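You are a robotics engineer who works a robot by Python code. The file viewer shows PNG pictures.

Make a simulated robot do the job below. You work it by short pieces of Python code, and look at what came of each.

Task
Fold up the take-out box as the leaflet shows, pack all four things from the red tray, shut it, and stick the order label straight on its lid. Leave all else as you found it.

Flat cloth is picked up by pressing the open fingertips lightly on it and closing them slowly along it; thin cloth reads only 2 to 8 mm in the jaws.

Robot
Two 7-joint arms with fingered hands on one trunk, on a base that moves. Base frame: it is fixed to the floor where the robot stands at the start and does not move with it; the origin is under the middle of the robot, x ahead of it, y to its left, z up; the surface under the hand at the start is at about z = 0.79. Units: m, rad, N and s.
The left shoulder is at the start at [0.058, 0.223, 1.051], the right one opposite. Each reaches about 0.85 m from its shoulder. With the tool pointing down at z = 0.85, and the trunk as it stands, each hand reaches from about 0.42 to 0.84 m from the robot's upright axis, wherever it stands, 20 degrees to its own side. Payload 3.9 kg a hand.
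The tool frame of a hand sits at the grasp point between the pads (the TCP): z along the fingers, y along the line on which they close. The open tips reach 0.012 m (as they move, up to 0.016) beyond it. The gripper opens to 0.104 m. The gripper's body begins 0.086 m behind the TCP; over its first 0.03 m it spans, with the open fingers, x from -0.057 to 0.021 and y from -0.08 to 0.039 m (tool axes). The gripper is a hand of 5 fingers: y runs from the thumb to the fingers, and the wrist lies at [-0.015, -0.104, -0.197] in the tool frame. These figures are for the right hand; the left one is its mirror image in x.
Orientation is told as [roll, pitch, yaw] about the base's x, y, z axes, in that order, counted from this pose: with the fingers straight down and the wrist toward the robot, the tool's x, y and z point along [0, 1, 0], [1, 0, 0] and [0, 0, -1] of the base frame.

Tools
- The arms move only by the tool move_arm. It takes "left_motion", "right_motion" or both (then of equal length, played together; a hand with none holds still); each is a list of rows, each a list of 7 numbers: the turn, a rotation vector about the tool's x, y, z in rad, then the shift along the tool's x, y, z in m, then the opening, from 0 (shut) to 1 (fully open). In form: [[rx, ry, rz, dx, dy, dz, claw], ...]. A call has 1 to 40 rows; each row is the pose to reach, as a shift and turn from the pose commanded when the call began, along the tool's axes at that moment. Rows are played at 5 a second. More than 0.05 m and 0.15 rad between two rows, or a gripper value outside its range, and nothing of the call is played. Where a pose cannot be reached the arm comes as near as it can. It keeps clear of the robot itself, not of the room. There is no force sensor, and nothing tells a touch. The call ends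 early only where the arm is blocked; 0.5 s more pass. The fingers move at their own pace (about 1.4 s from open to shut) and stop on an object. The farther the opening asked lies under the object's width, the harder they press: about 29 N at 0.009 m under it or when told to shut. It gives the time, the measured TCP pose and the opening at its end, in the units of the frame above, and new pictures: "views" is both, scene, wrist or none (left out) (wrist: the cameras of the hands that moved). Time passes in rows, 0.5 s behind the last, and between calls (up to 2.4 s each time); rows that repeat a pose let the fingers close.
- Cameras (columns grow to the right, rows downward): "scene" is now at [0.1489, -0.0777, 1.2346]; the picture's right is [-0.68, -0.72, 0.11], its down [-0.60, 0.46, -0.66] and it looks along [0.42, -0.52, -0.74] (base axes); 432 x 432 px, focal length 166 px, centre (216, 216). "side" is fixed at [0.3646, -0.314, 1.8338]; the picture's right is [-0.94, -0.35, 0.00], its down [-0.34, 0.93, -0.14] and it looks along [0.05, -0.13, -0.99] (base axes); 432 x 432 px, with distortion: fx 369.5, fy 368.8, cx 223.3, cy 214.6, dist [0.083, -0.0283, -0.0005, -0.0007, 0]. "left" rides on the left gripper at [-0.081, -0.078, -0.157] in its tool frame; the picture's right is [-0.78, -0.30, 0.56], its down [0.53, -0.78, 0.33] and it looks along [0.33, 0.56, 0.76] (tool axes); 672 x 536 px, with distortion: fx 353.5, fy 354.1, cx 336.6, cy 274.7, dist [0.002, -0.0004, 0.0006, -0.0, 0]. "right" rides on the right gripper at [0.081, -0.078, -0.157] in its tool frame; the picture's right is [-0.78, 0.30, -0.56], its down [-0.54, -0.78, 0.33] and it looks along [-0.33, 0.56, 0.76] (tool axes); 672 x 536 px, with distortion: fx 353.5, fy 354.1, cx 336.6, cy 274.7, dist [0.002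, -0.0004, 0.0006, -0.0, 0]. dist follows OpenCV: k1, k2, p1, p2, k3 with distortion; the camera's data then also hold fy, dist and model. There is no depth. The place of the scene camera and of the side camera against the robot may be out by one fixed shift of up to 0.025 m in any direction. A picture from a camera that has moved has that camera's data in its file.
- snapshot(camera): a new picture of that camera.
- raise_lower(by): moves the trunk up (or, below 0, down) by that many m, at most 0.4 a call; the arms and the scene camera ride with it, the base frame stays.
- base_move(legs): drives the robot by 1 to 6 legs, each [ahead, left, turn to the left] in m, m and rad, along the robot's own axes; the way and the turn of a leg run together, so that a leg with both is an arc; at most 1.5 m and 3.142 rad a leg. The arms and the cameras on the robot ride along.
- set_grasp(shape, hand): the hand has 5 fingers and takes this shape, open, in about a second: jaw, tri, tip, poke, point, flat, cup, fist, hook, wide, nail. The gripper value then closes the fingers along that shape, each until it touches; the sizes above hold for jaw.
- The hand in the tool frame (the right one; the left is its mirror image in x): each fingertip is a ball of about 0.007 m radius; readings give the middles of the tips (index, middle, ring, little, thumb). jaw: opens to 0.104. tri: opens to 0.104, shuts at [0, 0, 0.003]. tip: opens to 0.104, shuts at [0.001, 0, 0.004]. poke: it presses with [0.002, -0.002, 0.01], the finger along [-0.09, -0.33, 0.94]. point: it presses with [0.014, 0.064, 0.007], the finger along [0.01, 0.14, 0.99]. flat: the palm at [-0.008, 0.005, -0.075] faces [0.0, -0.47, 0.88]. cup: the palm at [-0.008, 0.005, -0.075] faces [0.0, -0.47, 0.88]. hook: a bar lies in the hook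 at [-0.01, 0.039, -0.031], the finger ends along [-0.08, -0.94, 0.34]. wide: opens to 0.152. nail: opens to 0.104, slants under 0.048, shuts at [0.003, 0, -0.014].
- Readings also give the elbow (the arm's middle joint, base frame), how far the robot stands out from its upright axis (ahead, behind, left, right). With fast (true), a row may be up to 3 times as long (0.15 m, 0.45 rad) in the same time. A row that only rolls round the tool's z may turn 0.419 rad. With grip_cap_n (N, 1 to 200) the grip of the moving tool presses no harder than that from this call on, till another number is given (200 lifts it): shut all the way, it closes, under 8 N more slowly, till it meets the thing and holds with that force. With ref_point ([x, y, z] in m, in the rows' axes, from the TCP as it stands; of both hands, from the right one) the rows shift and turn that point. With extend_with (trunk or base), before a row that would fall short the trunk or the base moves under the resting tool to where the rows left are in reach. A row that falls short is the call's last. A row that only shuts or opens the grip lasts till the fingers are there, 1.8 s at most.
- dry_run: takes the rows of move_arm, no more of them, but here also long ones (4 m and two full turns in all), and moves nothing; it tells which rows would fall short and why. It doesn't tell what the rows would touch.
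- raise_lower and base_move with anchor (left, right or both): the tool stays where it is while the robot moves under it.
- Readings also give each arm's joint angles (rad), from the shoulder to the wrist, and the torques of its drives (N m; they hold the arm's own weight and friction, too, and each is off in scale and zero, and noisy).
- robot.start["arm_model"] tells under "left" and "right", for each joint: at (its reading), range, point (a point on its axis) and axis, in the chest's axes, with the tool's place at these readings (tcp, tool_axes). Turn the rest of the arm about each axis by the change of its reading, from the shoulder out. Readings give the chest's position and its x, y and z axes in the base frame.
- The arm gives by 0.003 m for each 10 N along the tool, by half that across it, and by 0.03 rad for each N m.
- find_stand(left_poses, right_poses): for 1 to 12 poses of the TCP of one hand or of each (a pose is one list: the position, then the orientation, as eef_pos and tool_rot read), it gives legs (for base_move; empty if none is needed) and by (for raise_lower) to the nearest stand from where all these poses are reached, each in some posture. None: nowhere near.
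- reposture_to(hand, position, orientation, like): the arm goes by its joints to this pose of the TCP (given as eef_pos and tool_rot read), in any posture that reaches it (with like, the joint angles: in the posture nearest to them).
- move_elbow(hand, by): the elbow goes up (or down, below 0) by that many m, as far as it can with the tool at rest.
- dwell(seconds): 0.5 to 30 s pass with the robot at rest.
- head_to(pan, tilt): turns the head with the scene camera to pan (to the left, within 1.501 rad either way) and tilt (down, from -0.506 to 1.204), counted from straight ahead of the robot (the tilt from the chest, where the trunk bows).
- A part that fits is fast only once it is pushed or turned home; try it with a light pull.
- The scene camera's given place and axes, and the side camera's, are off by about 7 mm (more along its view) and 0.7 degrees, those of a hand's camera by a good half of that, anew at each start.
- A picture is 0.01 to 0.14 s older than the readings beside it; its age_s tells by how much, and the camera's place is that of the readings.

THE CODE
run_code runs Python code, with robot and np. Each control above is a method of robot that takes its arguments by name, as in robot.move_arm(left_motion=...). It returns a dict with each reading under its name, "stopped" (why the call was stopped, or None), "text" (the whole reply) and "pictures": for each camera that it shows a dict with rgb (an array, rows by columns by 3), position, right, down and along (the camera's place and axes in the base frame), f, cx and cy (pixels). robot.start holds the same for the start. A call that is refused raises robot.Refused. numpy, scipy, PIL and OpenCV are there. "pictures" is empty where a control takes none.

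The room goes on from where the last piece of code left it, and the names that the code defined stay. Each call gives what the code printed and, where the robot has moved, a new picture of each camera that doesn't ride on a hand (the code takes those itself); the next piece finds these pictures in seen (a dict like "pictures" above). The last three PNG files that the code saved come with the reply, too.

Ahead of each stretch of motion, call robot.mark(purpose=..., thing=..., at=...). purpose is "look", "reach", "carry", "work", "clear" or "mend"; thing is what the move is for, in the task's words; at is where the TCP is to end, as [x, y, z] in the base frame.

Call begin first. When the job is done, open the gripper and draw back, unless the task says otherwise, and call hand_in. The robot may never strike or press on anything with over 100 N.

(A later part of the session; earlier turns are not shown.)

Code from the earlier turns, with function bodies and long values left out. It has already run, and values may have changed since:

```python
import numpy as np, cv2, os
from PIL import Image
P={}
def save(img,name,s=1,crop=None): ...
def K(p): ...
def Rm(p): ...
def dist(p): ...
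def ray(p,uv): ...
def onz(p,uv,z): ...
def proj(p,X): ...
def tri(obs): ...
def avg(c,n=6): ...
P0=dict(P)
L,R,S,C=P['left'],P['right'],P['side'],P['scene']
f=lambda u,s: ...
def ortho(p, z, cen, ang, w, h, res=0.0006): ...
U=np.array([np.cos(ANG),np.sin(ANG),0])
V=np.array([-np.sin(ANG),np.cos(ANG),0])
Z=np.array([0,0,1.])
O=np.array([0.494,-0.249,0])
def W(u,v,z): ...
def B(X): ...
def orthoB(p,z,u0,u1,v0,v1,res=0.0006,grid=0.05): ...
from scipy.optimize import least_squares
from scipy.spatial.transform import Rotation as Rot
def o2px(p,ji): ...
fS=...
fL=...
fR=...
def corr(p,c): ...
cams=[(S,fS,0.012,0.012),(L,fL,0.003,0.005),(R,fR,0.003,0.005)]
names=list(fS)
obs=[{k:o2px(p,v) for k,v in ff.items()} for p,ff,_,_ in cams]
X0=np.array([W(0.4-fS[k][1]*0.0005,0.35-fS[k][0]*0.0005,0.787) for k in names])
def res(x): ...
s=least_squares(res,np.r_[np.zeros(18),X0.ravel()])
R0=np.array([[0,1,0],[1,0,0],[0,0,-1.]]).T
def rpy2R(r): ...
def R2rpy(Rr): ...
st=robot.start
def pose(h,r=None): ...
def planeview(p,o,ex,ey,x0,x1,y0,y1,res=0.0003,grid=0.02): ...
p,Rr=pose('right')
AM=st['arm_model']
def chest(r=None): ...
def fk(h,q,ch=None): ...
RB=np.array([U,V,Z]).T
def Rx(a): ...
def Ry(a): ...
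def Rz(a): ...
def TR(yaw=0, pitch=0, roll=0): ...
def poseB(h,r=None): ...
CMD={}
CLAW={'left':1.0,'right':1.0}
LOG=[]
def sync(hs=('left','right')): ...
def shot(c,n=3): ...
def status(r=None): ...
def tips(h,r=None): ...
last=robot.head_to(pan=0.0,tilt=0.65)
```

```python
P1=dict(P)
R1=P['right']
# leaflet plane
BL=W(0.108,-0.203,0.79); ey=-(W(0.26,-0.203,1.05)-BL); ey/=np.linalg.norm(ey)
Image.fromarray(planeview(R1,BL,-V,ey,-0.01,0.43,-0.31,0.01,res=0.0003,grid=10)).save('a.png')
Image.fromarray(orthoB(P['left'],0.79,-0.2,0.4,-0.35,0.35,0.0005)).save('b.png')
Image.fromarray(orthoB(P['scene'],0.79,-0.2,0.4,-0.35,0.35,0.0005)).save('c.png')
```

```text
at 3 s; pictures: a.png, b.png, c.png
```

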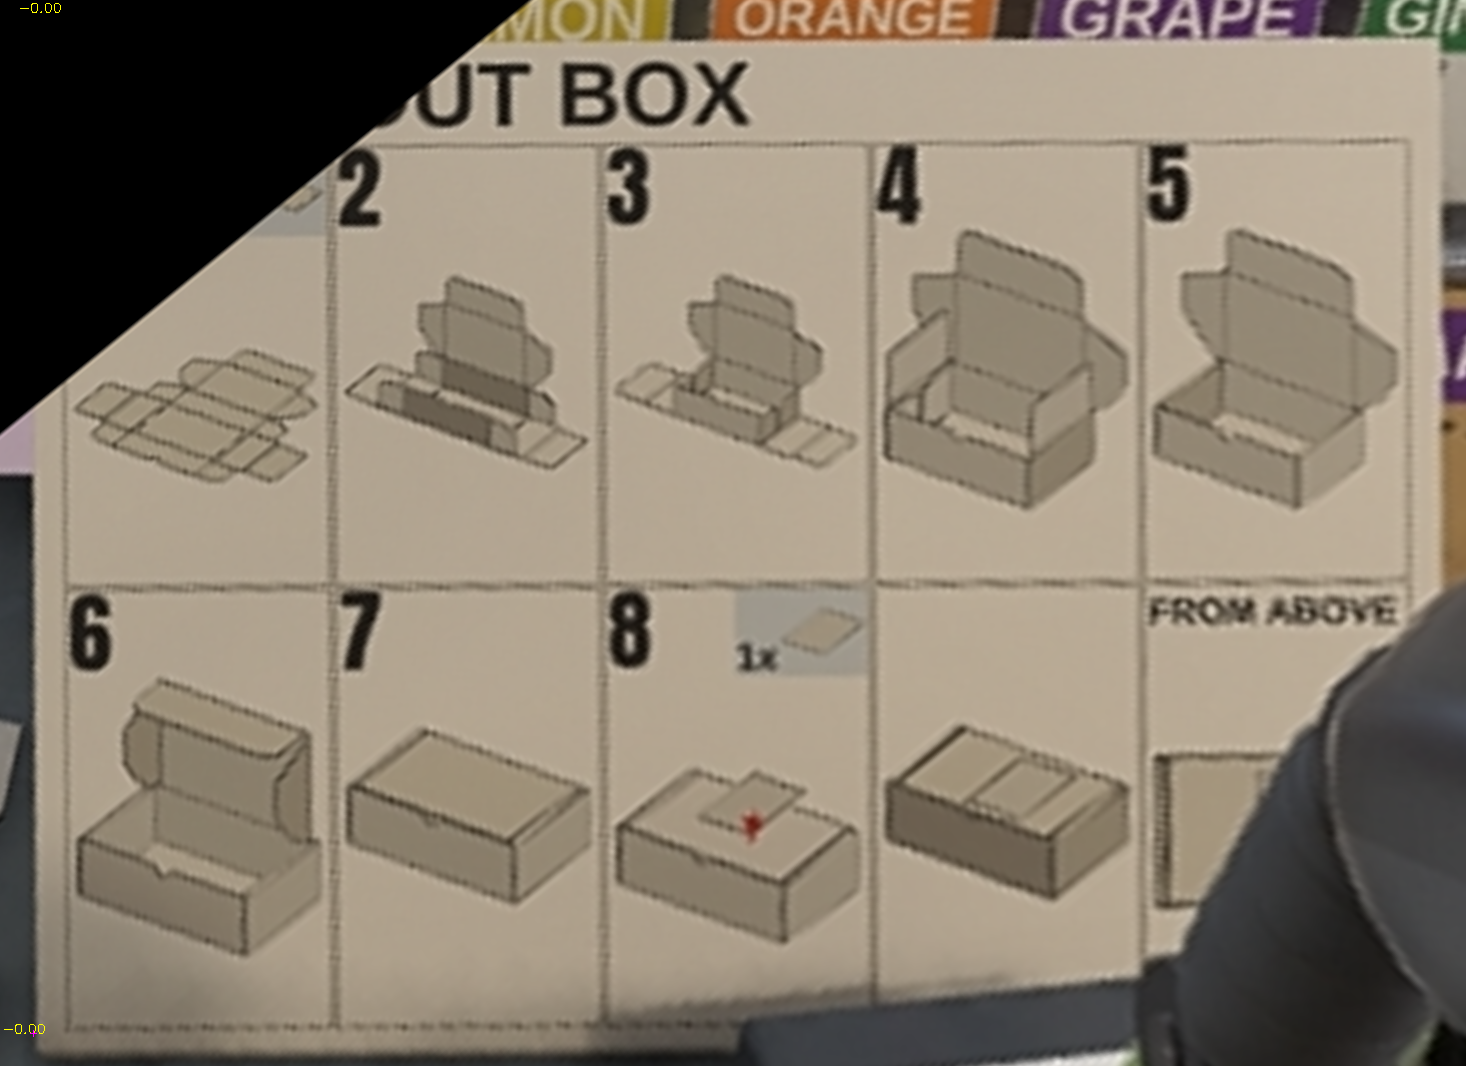

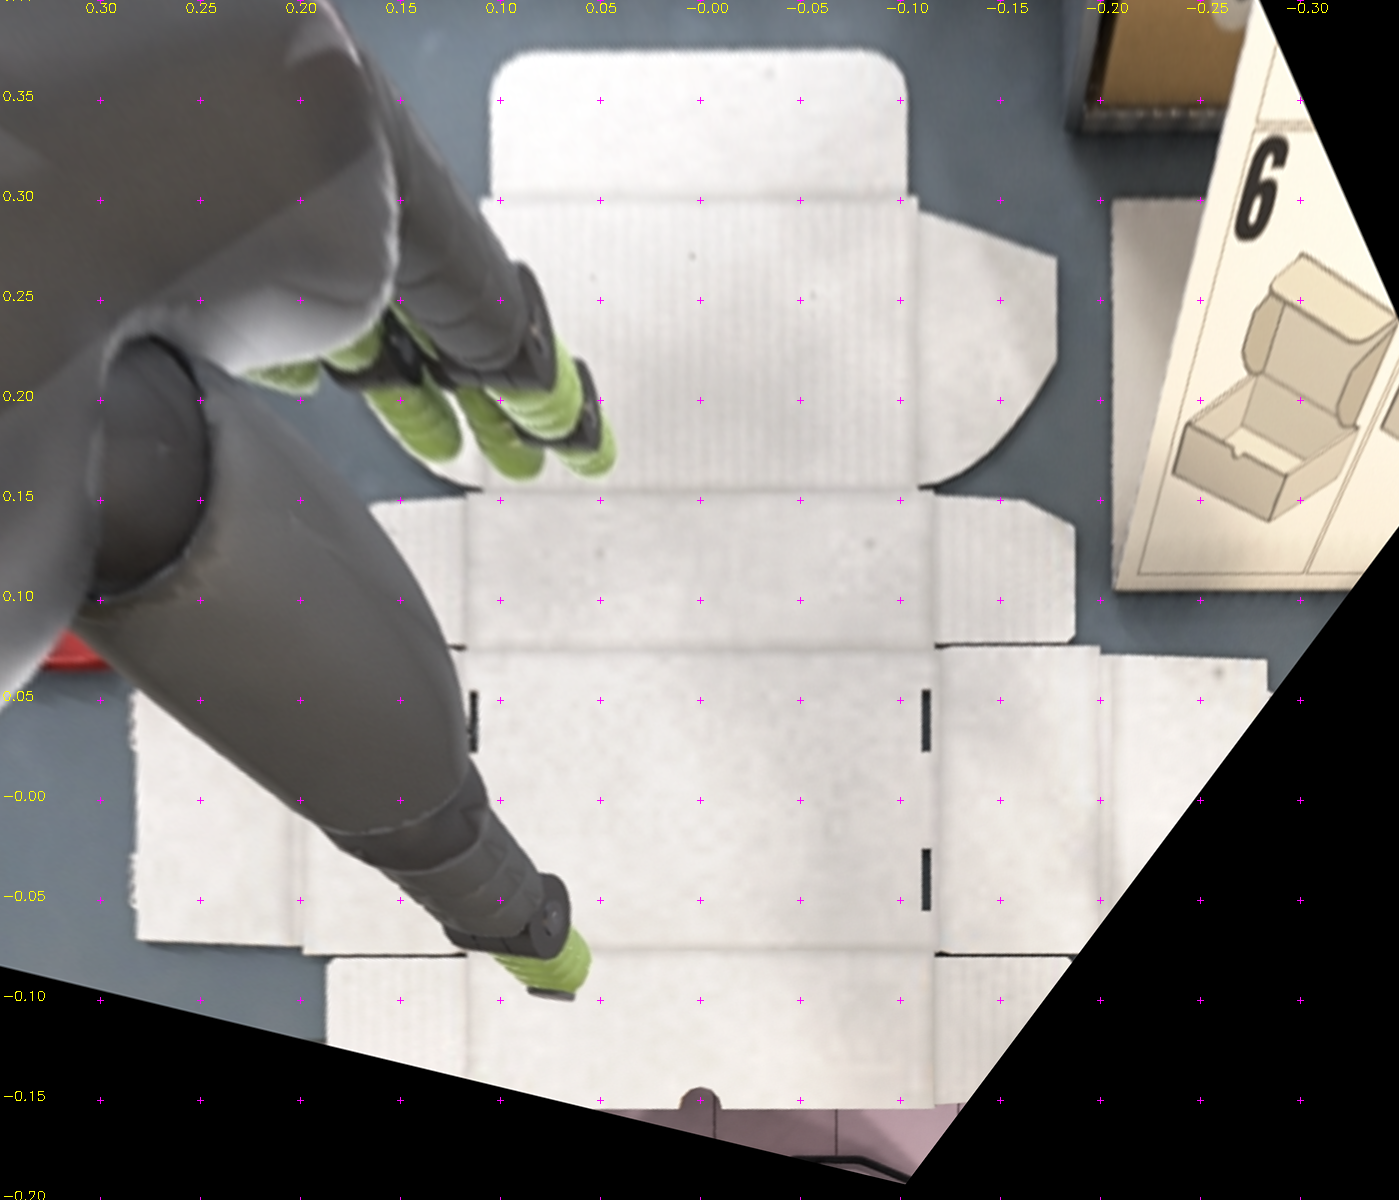

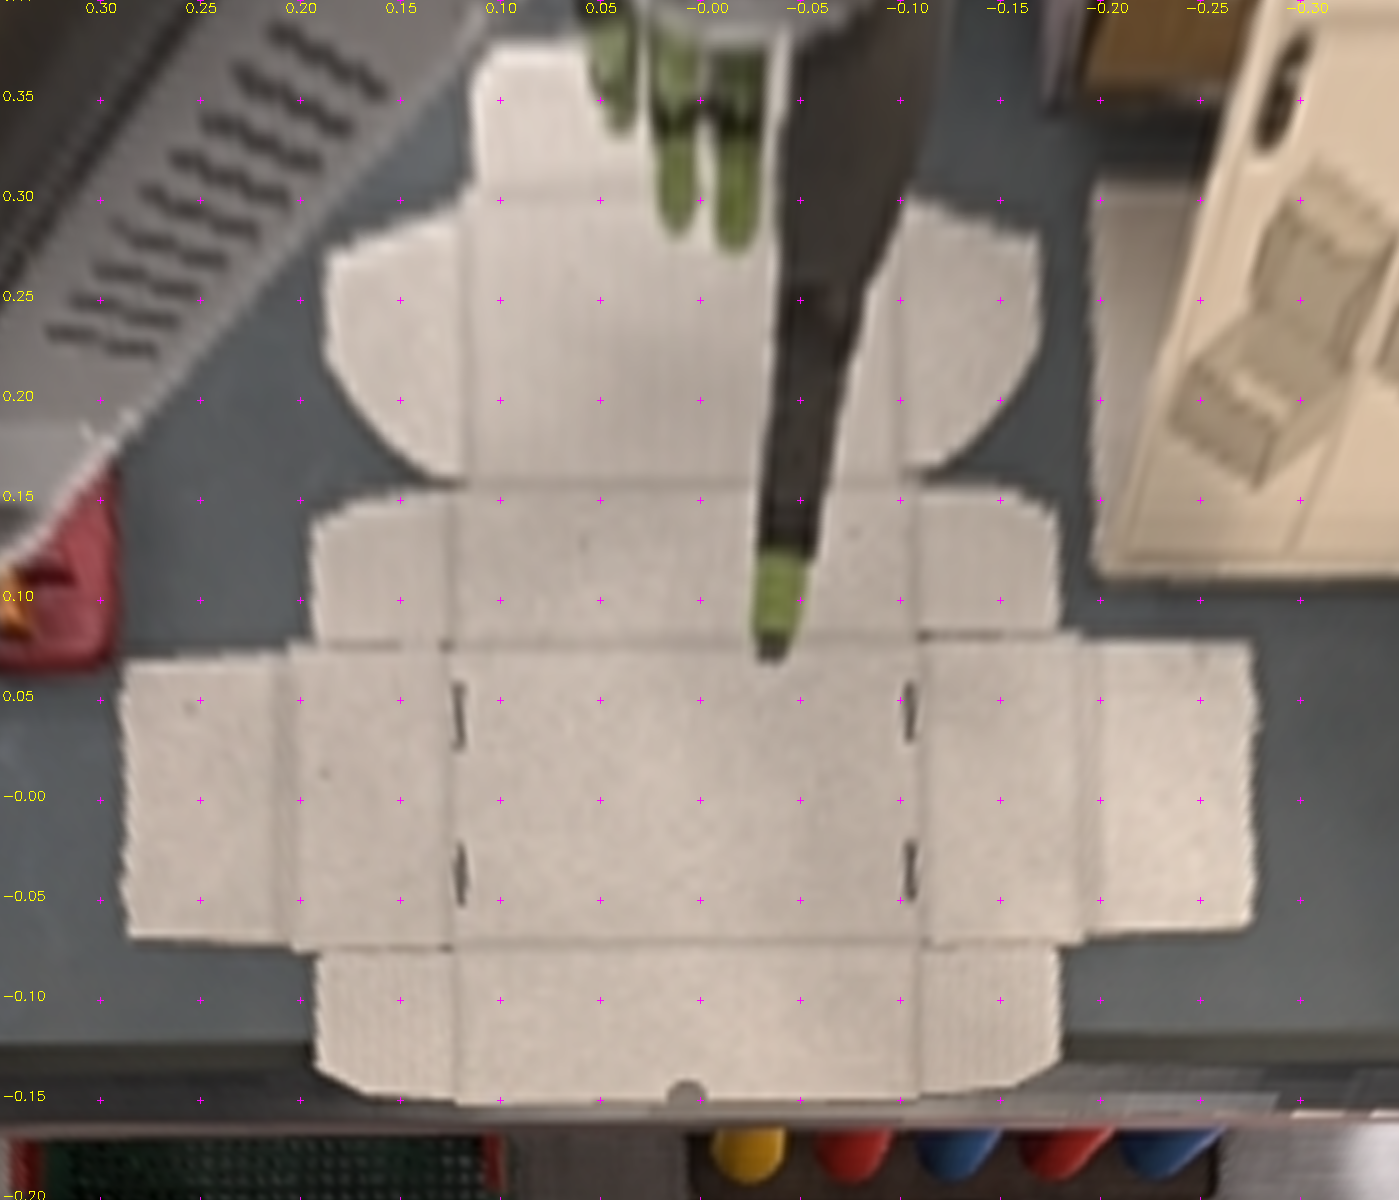

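```python
def o2px(p,ji,z=0.787): return proj(p,W(0.4-ji[1]*0.0005,0.35-ji[0]*0.0005,z))[0]
fL2=dict(lidL=(482,199),lidR=(918,197),fRf=(1057,259),fRn=(1057,360),beR=(1075,526),soRf=(1100,646),inRf=(1267,660),soLn=(303,954),sRB=(926,720),sRF=(926,879),notch=(700,1087),fwR=(935,1108),d3=(593,277),d4=(692,256),d5=(813,295),d6=(769,73),d7=(870,543),d8=(599,553),d9=(1218,673))
fC2=dict(fLf=(325,262),fRf=(1039,233),beL=(311,521),beR=(1058,513),soLf=(289,641),soRf=(1081,634),soLn=(293,950),soRn=(1084,944),inLf=(122,660),inRf=(1251,643),sLB=(459,715),sLF=(460,874),sRB=(910,712),sRF=(910,871),notch=(686,1080),fwL=(456,1105),fwR=(917,1101),feR=(1061,1059))
OBS=[('side',S,{k:o2px(S,v) for k,v in fS.items()}),('left',L,{k:o2px(L,v) for k,v in fL.items()}),('right',R,{k:o2px(R,v) for k,v in fR.items()}),
('left',P1['left'],{k:o2px(P1['left'],v,0.79) for k,v in fL2.items()}),('scene',P1['scene'],{k:o2px(P1['scene'],v,0.79) for k,v in fC2.items()}),
('scene',C,dict(sLB=f((386,657),3),sLF=f((394,713),3),sRB=f((580,611),3),sRF=f((602,657),3),notch=f((534,763),3),inRf=f((692,573),3))),
('right',R1,dict(sRB=f((193,151),1.5),sRF=f((135,197),1.5),fRf=f((361,92),1.5),beR=f((314,152),1.5),inRf=f((363,247),1.5),feR=f((148,326),1.5)))]
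CN=['side','scene','left','right']; PR={'side':(0.012,0.012),'scene':(0.012,0.012),'left':(0.003,0.005),'right':(0.003,0.005)}
def BA(OBS,flat=names):
    nm=sorted({k for o in OBS for k in o[2]}); n=len(OBS)
    Xi=np.array([tri([(p,o[k]) for c,p,o in OBS if k in o])[0] for k in nm])
    def res(x):
        cc=x[:24].reshape(4,6); dd=x[24:24+6*n].reshape(n,6); X=x[24+6*n:].reshape(-1,3); r=[]
        for i,c in enumerate(CN): r+=[cc[i,:3]/PR[c][0],cc[i,3:]/PR[c][1]]
        for i,(c,p,o) in enumerate(OBS):
            q=corr(p,cc[CN.index(c)]+dd[i]); idx=[nm.index(k) for k in o]
            r+=[((proj(q,X[idx])-np.array(list(o.values())))/0.5).ravel(),dd[i,:3]/0.0007,dd[i,3:]/0.0015]
        zz=X[[nm.index(k) for k in flat],2]; r+=[(zz-zz.mean())/0.0007]
        return np.concatenate(r)
    s=least_squares(res,np.r_[np.zeros(24+6*n),Xi.ravel()])
    return s,dict(zip(CN,s.x[:24].reshape(4,6))),dict(zip(nm,B(s.x[24+6*n:].reshape(-1,3))))
s,CAL,XP=BA(OBS)
print(s.cost); 
for c in CAL: print(c,np.round(CAL[c],4))
for k in names: print(k,np.round(XP[k],4))
cov=np.linalg.inv(s.jac.T@s.jac); print(np.sqrt(np.diag(cov))[-3:])
```

```text
26.320413932407117
side [ 0.0058 -0.002  -0.0126  0.0083  0.0013 -0.0039]
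scene [ 0.0085 -0.0029  0.0027  0.0109  0.0026 -0.0059]
left [ 0.0018  0.0012  0.0045  0.0051  0.0025 -0.0001]
right [ 0.0011 -0.001  -0.0042  0.0006  0.002  -0.0014]
lidL [0.2933 0.1098 0.79  ]
lidR [ 0.294  -0.1052  0.7901]
fLf [0.2623 0.178  0.7899]
fLn [0.213  0.178  0.7899]
fRf [ 0.2639 -0.1734  0.7901]
fRn [ 0.2143 -0.1737  0.79  ]
beL [0.1316 0.1864 0.7899]
beR [ 0.1329 -0.1827  0.7902]
soLf [0.0722 0.1979 0.79  ]
soLn [-0.0783  0.1975  0.79  ]
soRf [ 0.074  -0.1954  0.79  ]
soRn [-0.0767 -0.1963  0.7899]
inLf [0.0649 0.28   0.79  ]
inRf [ 0.0672 -0.2774  0.79  ]
sLB [0.0367 0.1131 0.79  ]
sLF [-0.0413  0.1128  0.79  ]
sRB [ 0.0378 -0.1103  0.7897]
sRF [-0.0405 -0.1105  0.7899]
notch [-1.436e-01  7.000e-04  7.900e-01]
fwL [-0.1542  0.1157  0.7899]
fwR [-0.1535 -0.1153  0.7897]
feR [-0.1348 -0.1845  0.79  ]
d1 [0.0417 0.2479 0.79  ]
d2 [0.0106 0.1805 0.7902]
d3 [0.2549 0.0545 0.7901]
d4 [0.2654 0.0055 0.7902]
d5 [ 0.2462 -0.0536  0.79  ]
d6 [ 0.3549 -0.0318  0.79  ]
d7 [ 0.1244 -0.0822  0.79  ]
d8 [0.1192 0.051  0.7902]
d9 [ 0.061  -0.2535  0.79  ]
[0.00236536 0.00245575 0.00335594]
at 3 s; pictures: none, as the robot has not moved
```

```python
def cal(c,p): return corr(p,CAL[c])
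def projB(p,X): 
    X=np.array(X,float).reshape(-1,3); return proj(p,O+X@RB.T)
def look(cs=('scene','side','left','right'),n=3):
    for c in cs:
        P[c]=cal(c,shot(c,n))
def path(h,wps,ds=0.035,da=0.12,start=None):
    # wps: (pos,R,claw[,n]); returns list of (pos,R,claw)
    p,Rr=start[:2] if start else CMD[h]; c=start[2] if start else CLAW[h]; out=[]
    for w in wps:
        p2=np.array(w[0],float) if w[0] is not None else p; R2=w[1] if w[1] is not None else Rr; c2=w[2] if w[2] is not None else c
        rv=Rot.from_matrix(Rr.T@R2).as_rotvec()
        n=max(1,int(np.ceil(np.linalg.norm(p2-p)/ds-1e-9)),int(np.ceil(np.linalg.norm(rv)/da-1e-9)))
        if len(w)>3: n=max(w[3],int(np.ceil(np.linalg.norm(p2-p)/0.048)),int(np.ceil(np.linalg.norm(rv)/0.145)))
        for i in range(1,n+1):
            t=i/n; out.append((p+(p2-p)*t,Rr@Rot.from_rotvec(rv*t).as_matrix(),c+(c2-c)*t))
        p,Rr,c=p2,R2,c2
    return out
def stretch(h,tr,n):
    if len(tr)>=n: return tr
    full=[(CMD[h][0],CMD[h][1],CLAW[h])]+tr; out=[]
    for i in range(1,n+1):
        s=i/n*len(tr); k=min(int(s),len(tr)-1); t=s-k; a,b=full[k],full[k+1]
        out.append((a[0]+(b[0]-a[0])*t,a[1]@Rot.from_rotvec(Rot.from_matrix(a[1].T@b[1]).as_rotvec()*t).as_matrix(),a[2]+(b[2]-a[2])*t))
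    return out
def rows(h,tr):
    p0,Rr=CMD[h]
    return [[float(x) for x in np.r_[Rot.from_matrix(Rr.T@t[1]).as_rotvec(),Rr.T@(t[0]-p0),np.clip(t[2],0,1)]] for t in tr]
def even(trs,mode):
    n=max(len(t) for t in trs.values())
    return {h:(stretch(h,t,n) if mode=='stretch' else t+[t[-1]]*(n-len(t))) for h,t in trs.items()},n
def dry(left=None,right=None,mode='stretch'):
    trs,n=even({h:t for h,t in (('left',left),('right',right)) if t},mode)
    idx=list(range(n)) if n<=40 else sorted(set(np.linspace(0,n-1,40).round().astype(int)))
    r=robot.dry_run(**{h+'_motion':rows(h,[t[i] for i in idx]) for h,t in trs.items()})
    print(n,'rows:',r['text']); return r
def go(left=None,right=None,mode='stretch',quiet=False,**kw):
    global last
    trs,n=even({h:t for h,t in (('left',left),('right',right)) if t},mode)
    for k in range(0,n,40):
        last=robot.move_arm(**{h+'_motion':rows(h,t[k:k+40]) for h,t in trs.items()},**kw)
        for h,t in trs.items():
            e=t[k:k+40][-1]; CMD[h]=(e[0],e[1]); CLAW[h]=e[2]
        extra=[l for l in last['text'].split('\n') if l.split(':')[0] not in st]
        if extra: print('EXTRA',extra)
        if last['stopped']:
            print('STOPPED',last['stopped']); status(); sync(list(trs)); return False
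    if not quiet: status()
    return True
def ik(h,p,Rr,q0,ch=None,w=0.02):
    lo,hi=np.array(AM[h]['range']).T; pw=O+RB@np.array(p); Rw=RB@Rr
    def res(q):
        o=fk(h,q,ch); return np.r_[(o[0]-pw)*10,Rot.from_matrix(o[1].T@Rw).as_rotvec()*2,(q-q0)*w]
    s=least_squares(res,np.clip(q0,lo+1e-3,hi-1e-3),bounds=(lo,hi))
    return s.x,np.linalg.norm(s.fun[:3])/10,np.linalg.norm(s.fun[3:6])/2
ZT=0.790
def wallpose(th,pitch,psi=15,w=0.05,r=0.066,off=0.0085,v=-0.028):
    # thumb tip on the outside of the front wall folded by th
    a=np.radians(th); e=np.array([-np.cos(a),0,np.sin(a)]); nout=np.array([-np.sin(a),0,-np.cos(a)])
    tip=np.array([-0.076,v,ZT-0.001])+r*e+off*nout
    Rr=Ry(-pitch)@Rx(psi)@R0
    return tip-Rr@np.array([0,-(w/2+0.007),0.002]),Rr
pL=np.array([0.025,0.05,ZT+0.035]); RL=TR(-65,5)
trL=path('left',[(pL,RL,0.0)])
p0,Rr0=wallpose(-12,60)
print(p0,Rr0)
trR=path('right',[(p0+[-0.05,-0.03,0.0],Rr0,0.48),(p0,Rr0,0.48)])
dry(trL,trR)
for h,tr in (('left',trL),('right',trR)):
    q=np.array(last[h+'_joint angles'])
    for t in tr: q,e1,e2=ik(h,t[0],t[1],q)
    print(h,np.round(q,2),e1,e2,np.round(B(fk(h,q)[2]),2))
```

```text
[-0.12446352 -0.02851764  0.79564231] [[-0.22414387  0.5         0.8365163 ]
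 [ 0.96592583  0.          0.25881905]
 [ 0.12940952  0.8660254  -0.48296291]]
15 rows: right hand would fall short: row 3, 4, 5, 6, 7, 8, 9, 10, 11, 12, 13, 14, 15 (row 3: joint 4 at its end (1 is at the shoulder); short by 0.019 m and 0.052 rad; another posture of the arm reaches the last pose; with extend_with the robot looks for a place from which the rows are in reach)
left fingertips at the last pose, as now bent (base frame): [[0.535, -0.268, 0.829], [0.552, -0.268, 0.828], [0.569, -0.267, 0.832], [0.583, -0.261, 0.851], [0.53, -0.152, 0.819]]
right fingertips at the last pose, as now bent (base frame): [[0.398, -0.237, 0.848], [0.398, -0.254, 0.846], [0.392, -0.271, 0.846], [0.373, -0.285, 0.851], [0.342, -0.223, 0.746]]
left [ 1.27  0.46 -0.96  1.52  1.31 -1.19 -0.29] 4.863094620457424e-06 4.732727657685644e-05 [[-0.49  0.17  1.05]
 [-0.49  0.24  1.05]
 [-0.41  0.29  1.01]
 [-0.22  0.37  0.92]
 [-0.14  0.31  0.95]
 [-0.01  0.17  1.01]
 [ 0.    0.13  0.97]]
right [ 1.36  0.48 -2.28  2.23 -0.9  -1.89  2.07] 2.5049756695918705e-06 9.59944722105526e-06 [[-0.49 -0.13  1.05]
 [-0.49 -0.2   1.05]
 [-0.41 -0.25  1.02]
 [-0.22 -0.34  0.93]
 [-0.25 -0.26  0.88]
 [-0.34 -0.09  0.8 ]
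 [-0.29 -0.08  0.81]]
at 3 s; pictures: scene, side
```

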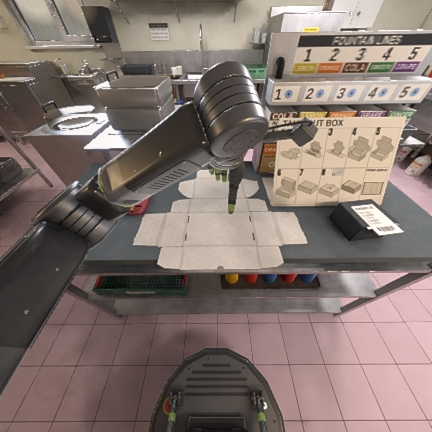

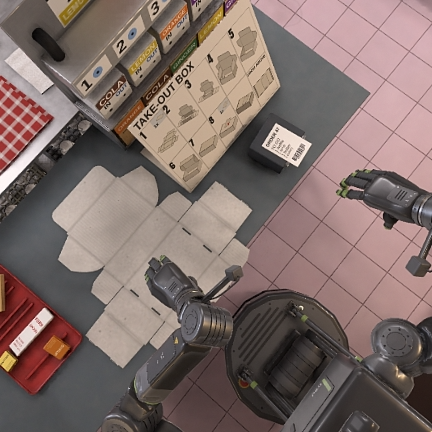

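```python
def sols(h,p,Rr,ch=None,n=40,seed=0):
    lo,hi=np.array(AM[h]['range']).T; rng=np.random.default_rng(seed); out=[]
    for i in range(n):
        q0=lo+(hi-lo)*(0.1+0.8*rng.random(7)); q,e1,e2=ik(h,p,Rr,q0,ch,w=0.003)
        if e1<1e-3 and e2<5e-3:
            el=B(fk(h,q,ch)[2][3]); out.append((np.min(np.minimum(q-lo,hi-q)),q,el))
    return sorted(out,key=lambda o:o[2][2])
cp,cR=chest()
for dz in (0,0.1):
  print('dz',dz)
  for nm,(p,Rr) in dict(a=wallpose(-12,55,psi=25),b=wallpose(115,-10,psi=15)).items():
    print(nm)
    for m,q,el in sols('right',p,Rr,(cp+[0,0,dz],cR),n=30):
        if m>0.1 and el[1]<-0.15: print('  ',round(m,2),np.round(q,2),np.round(el,2))
```

```text
dz 0
a
   0.25 [-0.2   0.18 -0.41  2.26 -0.48 -0.23  0.71] [-0.59 -0.26  0.74]
   0.25 [-0.24  0.09 -0.36  2.26 -0.08 -0.21  0.27] [-0.6  -0.23  0.74]
   0.25 [-0.17  0.25 -0.47  2.26 -0.71 -0.28  0.98] [-0.58 -0.28  0.74]
   0.25 [-0.26  0.04 -0.32  2.26  0.21 -0.21 -0.05] [-0.61 -0.21  0.74]
   0.25 [-0.12  0.34 -0.54  2.26 -0.89 -0.36  1.22] [-0.56 -0.3   0.75]
   0.25 [-0.06  0.41 -0.61  2.26 -0.99 -0.44  1.37] [-0.54 -0.33  0.75]
   0.25 [-0.3  -0.12 -0.23  2.26  0.76 -0.3  -0.69] [-0.62 -0.16  0.75]
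   0.25 [-0.02  0.47 -0.66  2.26 -1.04 -0.5   1.45] [-0.53 -0.34  0.75]
   0.25 [ 0.19  0.65 -0.92  2.26  2.02  0.74 -1.47] [-0.47 -0.39  0.78]
   0.25 [ 0.52  0.77 -1.29  2.26  2.03  1.01 -1.3 ] [-0.4  -0.42  0.82]
   0.25 [ 0.56  0.78 -1.34  2.26 -1.11 -1.04  1.86] [-0.39 -0.42  0.82]
   0.25 [ 0.85  0.79 -1.66  2.26 -1.07 -1.23  1.97] [-0.34 -0.42  0.86]
   0.25 [ 0.99  0.78 -1.82  2.26 -1.05 -1.32  2.03] [-0.31 -0.42  0.88]
   0.25 [ 1.36  0.64 -2.24  2.26  2.2   1.61 -0.93] [-0.24 -0.39  0.94]
b
   0.11 [ 0.98  0.18 -0.53  1.85  0.53 -1.9   0.86] [-0.24 -0.25  0.84]
   0.24 [ 1.11  0.35 -0.73  1.85  0.73 -1.77  1.04] [-0.23 -0.3   0.88]
   0.27 [ 1.14  0.38 -0.79  1.85 -2.37  1.73 -2.06] [-0.23 -0.31  0.89]
   0.36 [ 1.23  0.45 -0.91  1.85  0.86 -1.65  1.16] [-0.22 -0.33  0.91]
   0.41 [ 1.29  0.49 -1.    1.85  0.91 -1.59  1.21] [-0.22 -0.34  0.93]
   0.48 [ 1.37  0.53 -1.1   1.85  0.96 -1.53  1.26] [-0.22 -0.35  0.95]
   0.58 [ 1.48  0.57 -1.25  1.85 -2.1   1.43 -1.82] [-0.21 -0.37  0.98]
   0.66 [ 1.58  0.59 -1.37  1.85 -2.05  1.35 -1.78] [-0.21 -0.37  1.01]
   0.66 [ 1.94  0.59 -1.82  1.85 -1.88  1.06 -1.65] [-0.21 -0.37  1.1 ]
   0.66 [ 1.98  0.58 -1.87  1.85 -1.86  1.02 -1.63] [-0.21 -0.37  1.11]
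   0.55 [ 2.09  0.54 -2.02  1.85 -1.81  0.91 -1.6 ] [-0.21 -0.36  1.14]
   0.51 [ 2.12  0.53 -2.06  1.85  1.35 -0.88  1.55] [-0.22 -0.35  1.15]
dz 0.1
a
   0.57 [-0.21  0.2  -0.43  1.94  0.79  0.18 -0.53] [-0.59 -0.26  0.84]
   0.47 [-0.26  0.07 -0.31  1.94 -0.3   0.14  0.48] [-0.61 -0.22  0.84]
   0.57 [-0.15  0.31 -0.54  1.94 -1.97 -0.29  2.3 ] [-0.57 -0.3   0.85]
   0.57 [-0.13  0.34 -0.57  1.94 -1.9  -0.33  2.26] [-0.57 -0.3   0.85]
   0.39 [-0.28 -0.01 -0.25  1.94 -0.81  0.19  0.94] [-0.62 -0.2   0.85]
   0.3 [-0.3  -0.1  -0.18  1.94  2.03 -0.26 -1.96] [-0.62 -0.17  0.85]
   0.26 [-0.31 -0.14 -0.15  1.94 -1.2   0.31  1.25] [-0.62 -0.16  0.85]
   0.57 [ 0.25  0.64 -1.1   1.94  1.64  0.81 -1.  ] [-0.46 -0.39  0.88]
   0.57 [ 0.35  0.68 -1.23  1.94 -1.45 -0.9   2.15] [-0.44 -0.4   0.89]
   0.57 [ 0.53  0.71 -1.46  1.94 -1.37 -1.05  2.18] [-0.39 -0.4   0.91]
   0.57 [ 0.73  0.71 -1.71  1.94 -1.29 -1.21  2.23] [-0.35 -0.4   0.93]
   0.57 [ 0.93  0.67 -1.96  1.94 -1.2  -1.38  2.28] [-0.31 -0.39  0.95]
   0.4 [ 1.09  0.6  -2.16  1.94  2.02  1.52 -0.8 ] [-0.27 -0.38  0.97]
b
   0.25 [ 0.63 -0.13 -0.23  1.8   0.07 -1.76  0.4 ] [-0.33 -0.16  0.87]
   0.26 [ 0.65 -0.06 -0.29  1.8   0.14 -1.75  0.48] [-0.32 -0.18  0.87]
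   0.44 [ 0.89  0.35 -0.76  1.8   0.56 -1.57  0.97] [-0.27 -0.3   0.93]
   0.3 [ 0.9   0.37 -0.78  1.8  -2.56  1.56 -2.15] [-0.27 -0.31  0.93]
   0.36 [ 0.97  0.42 -0.88  1.8  -2.5   1.51 -2.08] [-0.26 -0.32  0.95]
   0.55 [ 1.03  0.46 -0.96  1.8   0.69 -1.46  1.12] [-0.25 -0.34  0.96]
   0.57 [ 1.06  0.49 -1.01  1.8   0.71 -1.44  1.15] [-0.25 -0.34  0.97]
   0.7 [ 1.24  0.56 -1.25  1.8   0.82 -1.31  1.28] [-0.23 -0.36  1.02]
   0.55 [ 1.26  0.56 -1.27  1.8  -2.32  1.3  -1.85] [-0.23 -0.36  1.02]
   0.61 [ 1.4   0.59 -1.45  1.8  -2.25  1.2  -1.76] [-0.22 -0.37  1.06]
   0.7 [ 1.64  0.58 -1.76  1.8  -2.16  1.03 -1.62] [-0.21 -0.37  1.12]
   0.67 [ 1.74  0.56 -1.89  1.8  -2.12  0.94 -1.55] [-0.2  -0.36  1.15]
   0.41 [ 1.94  0.47 -2.16  1.8   1.08 -0.76  1.73] [-0.19 -0.34  1.2 ]
   0.35 [ 1.98  0.45 -2.22  1.8  -2.05  0.72 -1.38] [-0.19 -0.33  1.21]
   0.33 [ 1.99  0.44 -2.23  1.8   1.09 -0.71  1.77] [-0.19 -0.33  1.22]
at 3 s; pictures: none, as the robot has not moved
```

```python
robot.mark(purpose='reach',thing='take-out box',at=list(map(float,W(*pL))))
last=robot.raise_lower(by=0.1); sync(); status(); print(chest(),last['trunk travel left (down, up)'])
p0,Rr0=wallpose(-12,55,psi=20)
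for via in ([],[((-0.2,-0.2,0.95),TR(15,25),0.6)]):
    trR=path('right',via+[(p0+[-0.05,-0.03,0.0],Rr0,0.48),(p0,Rr0,0.48)])
    dry(None,trR)
```

```text
t 5.2 stopped None
left pos [-0.0461 -0.0215  1.0817] err [0. 0. 0.] rot err [0. 0. 0.] w 0.1036 elbow [-0.2   0.24  1.1 ] 
    q [1.415, 0.028, -0.915, 1.62, 0.632, -2.011, 1.063] tau [17.03, -2.15, 5.29, 2.97, -0.75, 0.19, -0.06]
right pos [-0.2589 -0.3824  1.1789] err [0. 0. 0.] rot err [0. 0. 0.] w 0.1035 elbow [-0.62 -0.5   1.26] 
    q [0.962, 2.014, -0.265, 2.155, 1.948, -1.36, 0.428] tau [1.66, 10.32, 4.85, -2.69, -0.22, 0.94, 0.02]
(array([-0.0313, -0.0447,  1.1592]), array([[ 0.9418,  0.3328,  0.048 ],
       [-0.3322,  0.943 , -0.0193],
       [-0.0517,  0.0023,  0.9987]])) [-0.275, 0.116]
17 rows: right hand would fall short: row 4, 5, 6, 7, 8, 9, 10, 11, 12, 13, 14, 15, 16, 17 (row 4: joint 4 at its end (1 is at the shoulder); short by 0.032 m and 0.07 rad; another posture of the arm reaches the last pose; with extend_with the robot looks for a place from which the rows are in reach)
right fingertips at the last pose, as now bent (base frame): [[0.406, -0.242, 0.844], [0.406, -0.259, 0.841], [0.402, -0.275, 0.84], [0.384, -0.291, 0.845], [0.342, -0.225, 0.747]]
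18 rows: right hand would fall short: row 4, 5, 6, 7, 8, 9, 10, 11, 12, 13, 14, 15, 16, 17, 18 (row 4: joint 4 at its end (1 is at the shoulder); short by 0.013 m and 0.017 rad; another posture of the arm reaches the last pose; with extend_with the robot looks for a place from which the rows are in reach)
right fingertips at the last pose, as now bent (base frame): [[0.406, -0.242, 0.844], [0.406, -0.259, 0.841], [0.402, -0.275, 0.84], [0.384, -0.291, 0.845], [0.342, -0.225, 0.747]]
at 5 s; pictures: scene, side
```

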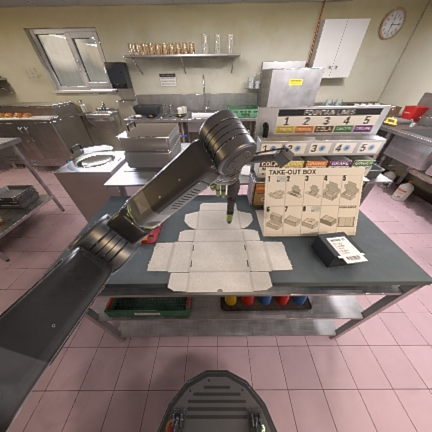

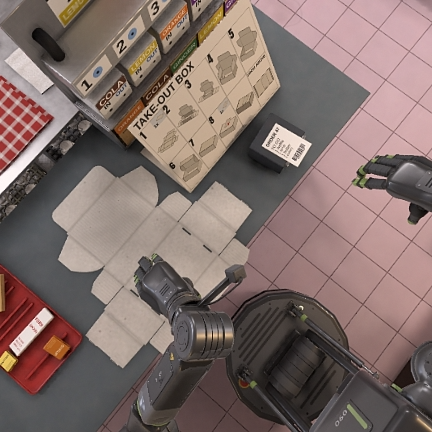

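```python
pre=p0+[-0.05,-0.02,0.0]
qn,e1,e2=ik('right',pre,Rr0,np.array([-0.2,0.25,-0.45,2.0,0.9,0.1,-0.6]))
print(np.round(qn,2),e1,e2)
q0=np.array(last['right_joint angles'])
for t in np.linspace(0,1,9):
    o=fk('right',q0+(qn-q0)*t); print(np.round(B(o[0]),2),'wrist',np.round(B(o[2][5]),2),'elbow',np.round(B(o[2][3]),2))
q=qn
for th in range(-12,120,16):
    p,Rr=wallpose(th,55-max(th,0)*65/115,psi=20); q,e1,e2=ik('right',p,Rr,q); print(th,np.round(q,2),round(e1,4),np.round(B(fk('right',q)[2][3]),2))
```

```text
[-0.4   0.2  -0.41  1.97  0.86  0.24 -0.66] 2.734684674558016e-06 2.633931328939086e-05
[-0.26 -0.38  1.18] wrist [-0.36 -0.4   1.38] elbow [-0.62 -0.5   1.26]
[-0.18 -0.35  1.13] wrist [-0.29 -0.4   1.31] elbow [-0.55 -0.52  1.22]
[-0.13 -0.3   1.06] wrist [-0.24 -0.39  1.23] elbow [-0.5  -0.53  1.16]
[-0.1  -0.25  0.99] wrist [-0.21 -0.37  1.14] elbow [-0.47 -0.52  1.09]
[-0.09 -0.2   0.93] wrist [-0.21 -0.34  1.05] elbow [-0.47 -0.49  1.01]
[-0.09 -0.14  0.88] wrist [-0.23 -0.3   0.96] elbow [-0.49 -0.45  0.95]
[-0.11 -0.1   0.84] wrist [-0.27 -0.25  0.89] elbow [-0.53 -0.4   0.89]
[-0.14 -0.07  0.81] wrist [-0.32 -0.19  0.84] elbow [-0.59 -0.33  0.86]
[-0.17 -0.05  0.79] wrist [-0.38 -0.13  0.81] elbow [-0.65 -0.26  0.86]
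-12 [-0.27  0.09 -0.38  1.87  0.86  0.15 -0.7 ] 0.0 [-0.61 -0.23  0.84]
4 [-0.32 -0.03 -0.29  1.96  0.81 -0.03 -0.73] 0.0 [-0.62 -0.19  0.85]
20 [-0.33 -0.31 -0.12  2.08  0.55 -0.42 -0.63] 0.0 [-0.62 -0.1   0.86]
36 [-0.24 -0.4  -0.09  2.15  0.25 -0.71 -0.38] 0.0 [-0.59 -0.07  0.86]
52 [-0.09 -0.4  -0.1   2.16  0.06 -0.98 -0.17] 0.0 [-0.55 -0.07  0.86]
68 [ 0.08 -0.4  -0.07  2.11 -0.03 -1.23 -0.05] 0.0 [-0.49 -0.07  0.86]
84 [ 0.26 -0.4  -0.03  2.   -0.07 -1.43  0.03] 0.0 [-0.44 -0.08  0.87]
100 [ 0.42 -0.4   0.03  1.85 -0.1  -1.57  0.08] 0.0 [-0.4  -0.08  0.88]
116 [ 0.56 -0.38  0.09  1.66 -0.11 -1.66  0.12] 0.0 [-0.36 -0.08  0.9 ]
at 5 s; pictures: none, as the robot has not moved
```

```python
pre=np.array([-0.21,-0.14,0.86]); Rpre=wallpose(0,45,psi=20)[1]
qn,e1,e2=ik('right',pre,Rpre,np.array([-0.2,0.5,-0.55,2.1,1.2,0.0,-0.8]))
print(np.round(qn,2),e1,e2)
for t in np.linspace(0,1,9):
    o=fk('right',q0+(qn-q0)*t); print(np.round(B(o[0]),2),'wrist',np.round(B(o[2][5]),2),'elbow',np.round(B(o[2][3]),2))
def repost(h,p,Rr,like=None):
    global last
    kw=dict(like=[float(x) for x in like]) if like is not None else {}
    last=robot.reposture_to(hand=h,position=[float(x) for x in W(*p)],orientation=[float(x) for x in R2rpy(RB@Rr)],**kw)
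    CMD[h]=(np.array(p,float),Rr); status()
def mark(purpose,thing,p): robot.mark(purpose=purpose,thing=thing,at=[float(x) for x in W(*p)])
mark('reach','front wall of the take-out box',p0)
repost('right',pre,Rpre,qn)
trL=path('left',[(pL,RL,0.0)])
trR=path('right',[(p0+[-0.04,-0.01,0.0],Rr0,0.48)])
dry(trL,trR)
```

```text
[-0.41  0.88 -0.51  2.39  2.03  0.62 -1.33] 3.791719640106592e-05 0.00043820456522756173
[-0.26 -0.38  1.18] wrist [-0.36 -0.4   1.38] elbow [-0.62 -0.5   1.26]
[-0.21 -0.33  1.13] wrist [-0.31 -0.39  1.32] elbow [-0.57 -0.52  1.24]
[-0.18 -0.27  1.07] wrist [-0.27 -0.38  1.25] elbow [-0.53 -0.53  1.21]
[-0.17 -0.21  1.03] wrist [-0.26 -0.36  1.17] elbow [-0.51 -0.53  1.16]
[-0.17 -0.16  0.99] wrist [-0.26 -0.34  1.1 ] elbow [-0.5  -0.53  1.12]
[-0.17 -0.13  0.96] wrist [-0.28 -0.31  1.03] elbow [-0.5  -0.52  1.07]
[-0.17 -0.12  0.94] wrist [-0.32 -0.28  0.98] elbow [-0.52 -0.5   1.02]
[-0.18 -0.12  0.9 ] wrist [-0.36 -0.25  0.94] elbow [-0.56 -0.48  0.98]
[-0.21 -0.14  0.86] wrist [-0.41 -0.22  0.91] elbow [-0.6  -0.45  0.96]
t 9.2 stopped None
left pos [-0.0468 -0.0201  1.083 ] err [-0.7  1.4  1.3] rot err [ 0.  -0.1  0. ] w 0.1036 elbow [-0.2   0.24  1.1 ] 
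    q [1.414, 0.031, -0.922, 1.621, 0.635, -2.005, 1.068] tau [16.54, -1.53, 5.04, 2.72, -0.86, 0.28, -0.12]
right pos [-0.2092 -0.1398  0.8605] err [0.8 0.2 0.5] rot err [-0.1  0.   0.2] w 0.1038 elbow [-0.6  -0.45  0.96] 
    q [-0.407, 0.887, -0.524, 2.388, 2.028, 0.618, -1.33] tau [1.86, 7.58, 2.09, 4.05, -0.65, 0.16, -0.03]
10 rows: every row is in reach
left fingertips at the last pose, as now bent (base frame): [[0.534, -0.267, 0.83], [0.551, -0.267, 0.829], [0.568, -0.266, 0.833], [0.583, -0.26, 0.851], [0.529, -0.151, 0.82]]
right fingertips at the last pose, as now bent (base frame): [[0.363, -0.236, 0.841], [0.363, -0.253, 0.838], [0.359, -0.27, 0.837], [0.341, -0.286, 0.843], [0.298, -0.22, 0.745]]
at 9 s; pictures: scene, side
```

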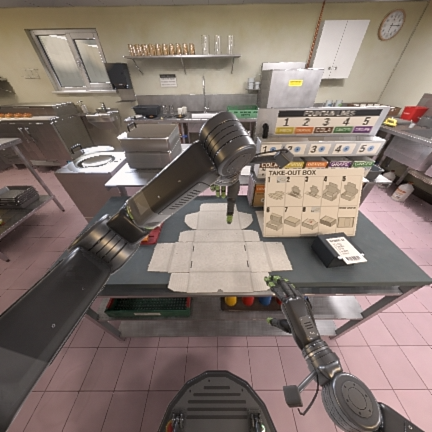

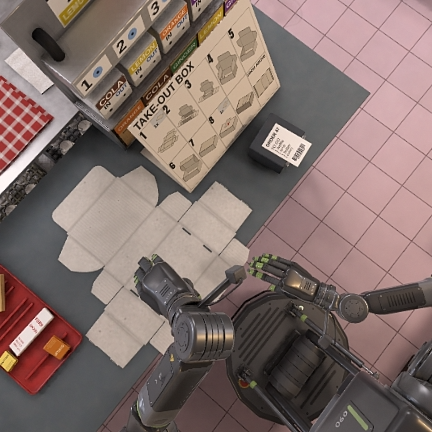

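```python
look(); P2=dict(P)
go(trL,trR)
look(); P3=dict(P)
print(tips('left'),tips('right'))
save(P['left']['rgb'],'a.png',1.5);save(P['right']['rgb'],'b.png',1.5);save(P2['right']['rgb'],'c.png',1.5)
```

```text
EXTRA ["left joints allow a turn about the tool's z of: [0.873, -2.793]", "right joints allow a turn about the tool's z of: [0.698, -5.061]"]
t 12.4 stopped None
left pos [0.0253 0.0522 0.8267] err [0.3 2.2 1.7] rot err [-0.4 -0.3 -0. ] w 0.0 elbow [-0.26  0.35  1.  ] 
    q [1.068, 0.393, -1.068, 1.248, 1.351, -0.974, -0.527] tau [17.53, 0.03, 5.8, 4.29, 0.11, 0.63, -0.09]
right pos [-0.1617 -0.039   0.7939] err [ 0.2 -0.3 -0.4] rot err [-0.   0.1 -0.1] w 0.0497 elbow [-0.57 -0.34  0.86] 
    q [-0.168, 0.463, -0.754, 1.948, 1.468, 0.576, -1.086] tau [3.52, 2.35, 1.16, 4.37, -0.68, 0.52, 0.01]
[[0.01918351 0.04880987 0.82331827]
 [0.03629196 0.05423845 0.82335737]
 [0.05211168 0.05981875 0.8273482 ]
 [0.0658191  0.06754554 0.83890083]
 [0.02940717 0.04722162 0.82820132]] [[-0.14191333 -0.03261263  0.81931923]
 [-0.13744294 -0.04791271  0.81641352]
 [-0.13513737 -0.06432842  0.81527384]
 [-0.1384833  -0.08314322  0.82067366]
 [-0.17887387 -0.03724518  0.76511224]]
at 13 s; pictures: scene, side, a.png, b.png, c.png
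```

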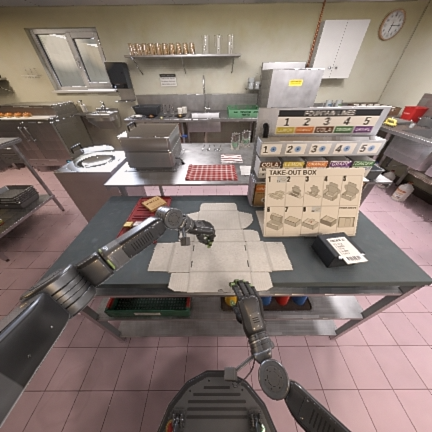

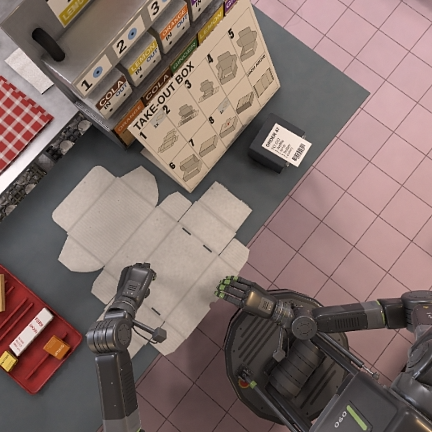

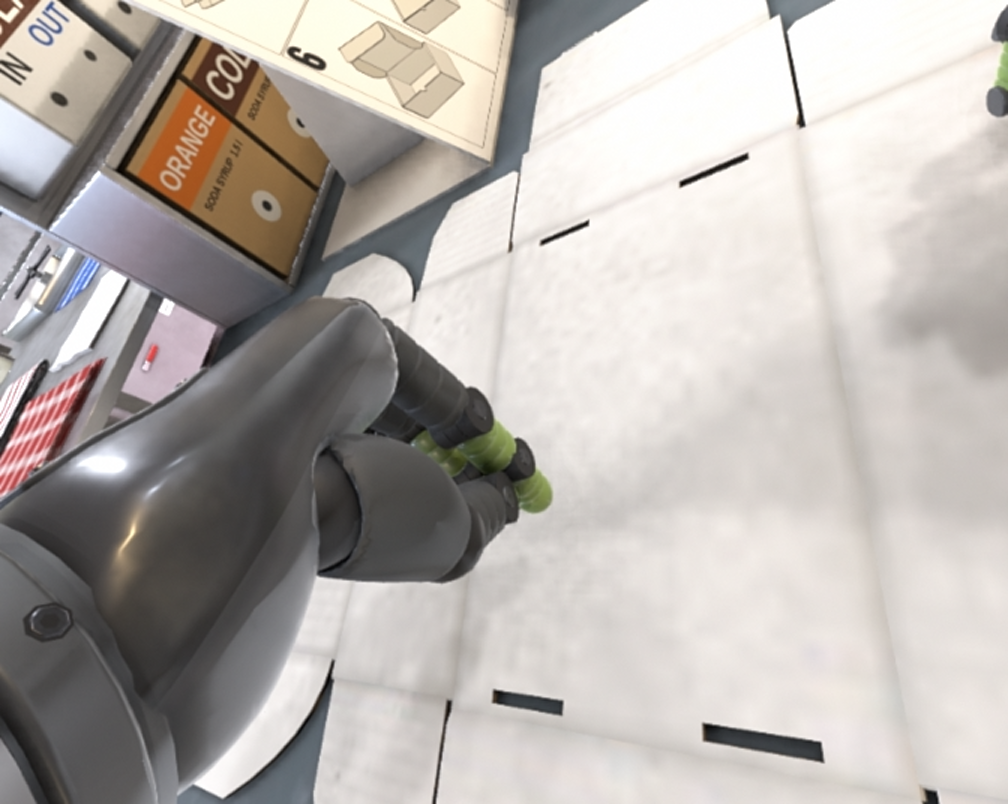

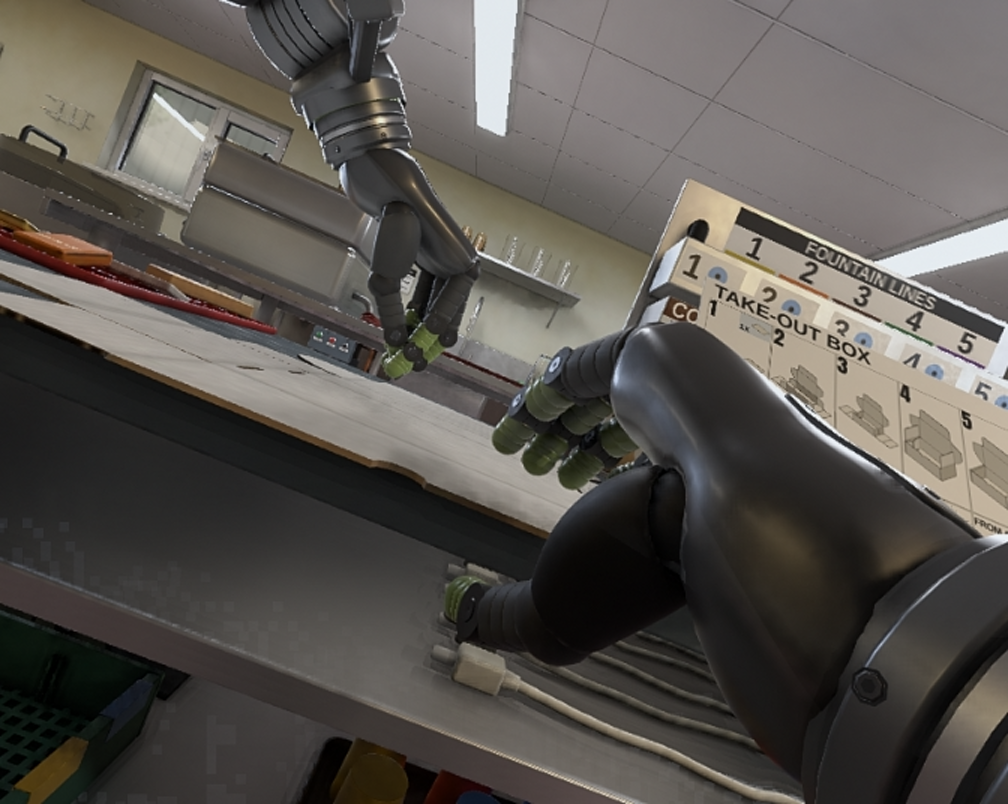

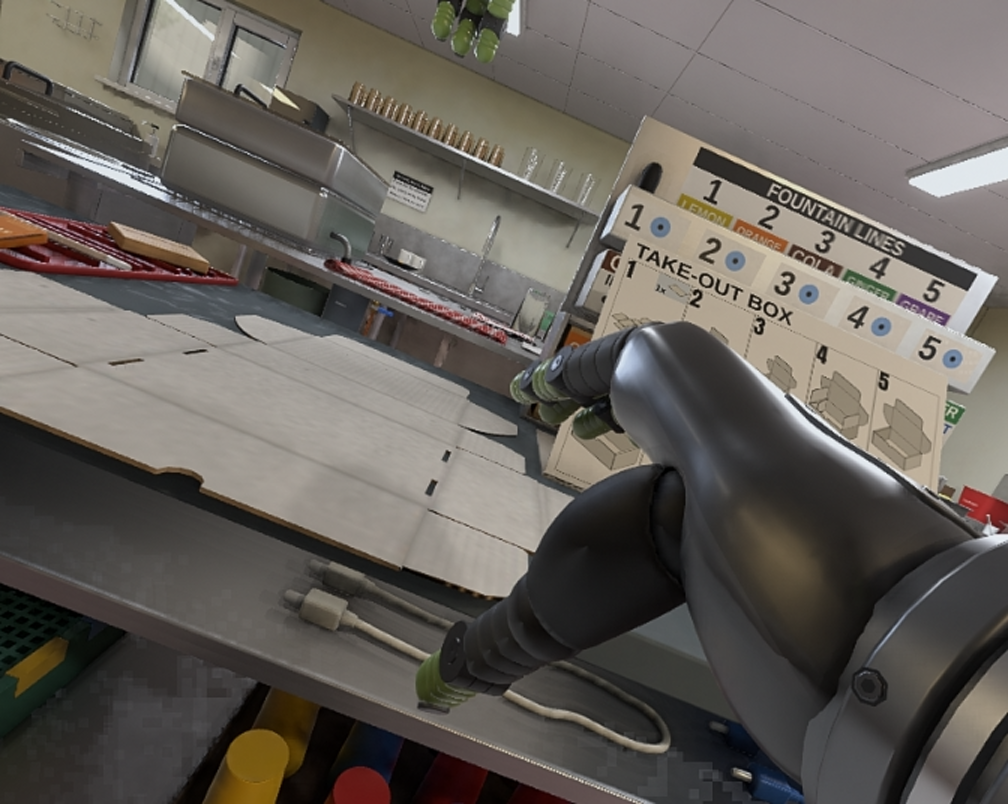

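```python
raw=lambda c,k:[p for cc,p in LOG if cc==c][k]
OBS+=[('left',raw('left',-1),dict(sRB=f((565,233),1.5),sRF=f((714,170),1.5),sLB=f((528,702.5),1.5),sLF=f((763,742),1.5),inRf=f((541.5,68),1.5))),
('right',raw('right',-2),dict(sLB=f((195,351.5),1.5),sLF=f((126,362),1.5),sRB=f((446,456),1.5),sRF=f((431,487),1.5),fwR=f((401,565),1.5),notch=f((182,468),1.5))),
('right',raw('right',-1),dict(sLB=f((286,372.5),1.5),sLF=f((251,367),1.5),notch=f((398,464.5),1.5)))]
s,CAL,XP=BA(OBS)
print(s.cost); 
for c in CAL: print(c,np.round(CAL[c],4))
for k in names: print(k,np.round(XP[k],4))
cov=np.linalg.inv(s.jac.T@s.jac); print(np.sqrt(np.diag(cov))[-3:])
look()
save(P['right']['rgb'],'a.png',5,(200,140,450,340))
print(last['left_fingertips'],last['right_fingertips'])
```

```text
125.38278775658705
side [ 0.0057  0.0003 -0.0145  0.0076  0.0018 -0.001 ]
scene [ 0.0074 -0.0029  0.0007  0.01    0.0034 -0.0035]
left [-0.0006  0.0023  0.0029  0.0069  0.0027  0.0024]
right [ 0.0014 -0.0008 -0.0056 -0.0034  0.0015 -0.0006]
lidL [0.2913 0.1124 0.7927]
lidR [ 0.2926 -0.1024  0.7927]
fLf [0.2601 0.1804 0.7926]
fLn [0.2109 0.1802 0.7926]
fRf [ 0.2628 -0.1706  0.7928]
fRn [ 0.2133 -0.1711  0.7926]
beL [0.1295 0.1883 0.7926]
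beR [ 0.1319 -0.1804  0.7928]
soLf [0.0702 0.1996 0.7927]
soLn [-0.0803  0.1987  0.7928]
soRf [ 0.0731 -0.1932  0.7926]
soRn [-0.0775 -0.1945  0.7926]
inLf [0.0626 0.2816 0.7927]
inRf [ 0.067  -0.2753  0.7924]
sLB [0.0355 0.1151 0.7915]
sLF [-0.043   0.1136  0.7927]
sRB [ 0.0366 -0.1084  0.7924]
sRF [-0.0415 -0.1088  0.7925]
notch [-0.1452  0.003   0.7925]
fwL [-0.1558  0.1167  0.7925]
fwR [-0.1544 -0.1138  0.7934]
feR [-0.1356 -0.183   0.7926]
d1 [0.0395 0.2494 0.7927]
d2 [0.0086 0.182  0.7928]
d3 [0.2531 0.057  0.7928]
d4 [0.2638 0.0081 0.7929]
d5 [ 0.2447 -0.051   0.7927]
d6 [ 0.3534 -0.0288  0.7926]
d7 [ 0.1231 -0.0799  0.7927]
d8 [0.1175 0.0531 0.793 ]
d9 [ 0.0603 -0.2513  0.7927]
[0.00103205 0.00116063 0.00153081]
[[-0.007, 0.0001, 0.0034], [0.0108, 0.0024, 0.0036], [0.0275, 0.0044, -0.0002], [0.0432, 0.0043, -0.0118], [0.0016, 0.0063, -0.0009]] [[0.0055, 0.0322, 0.0037], [-0.0107, 0.0324, 0.0035], [-0.027, 0.0328, 0.0003], [-0.0427, 0.0353, -0.0116], [0.0008, -0.0334, 0.003]]
at 13 s; pictures: a.png
```

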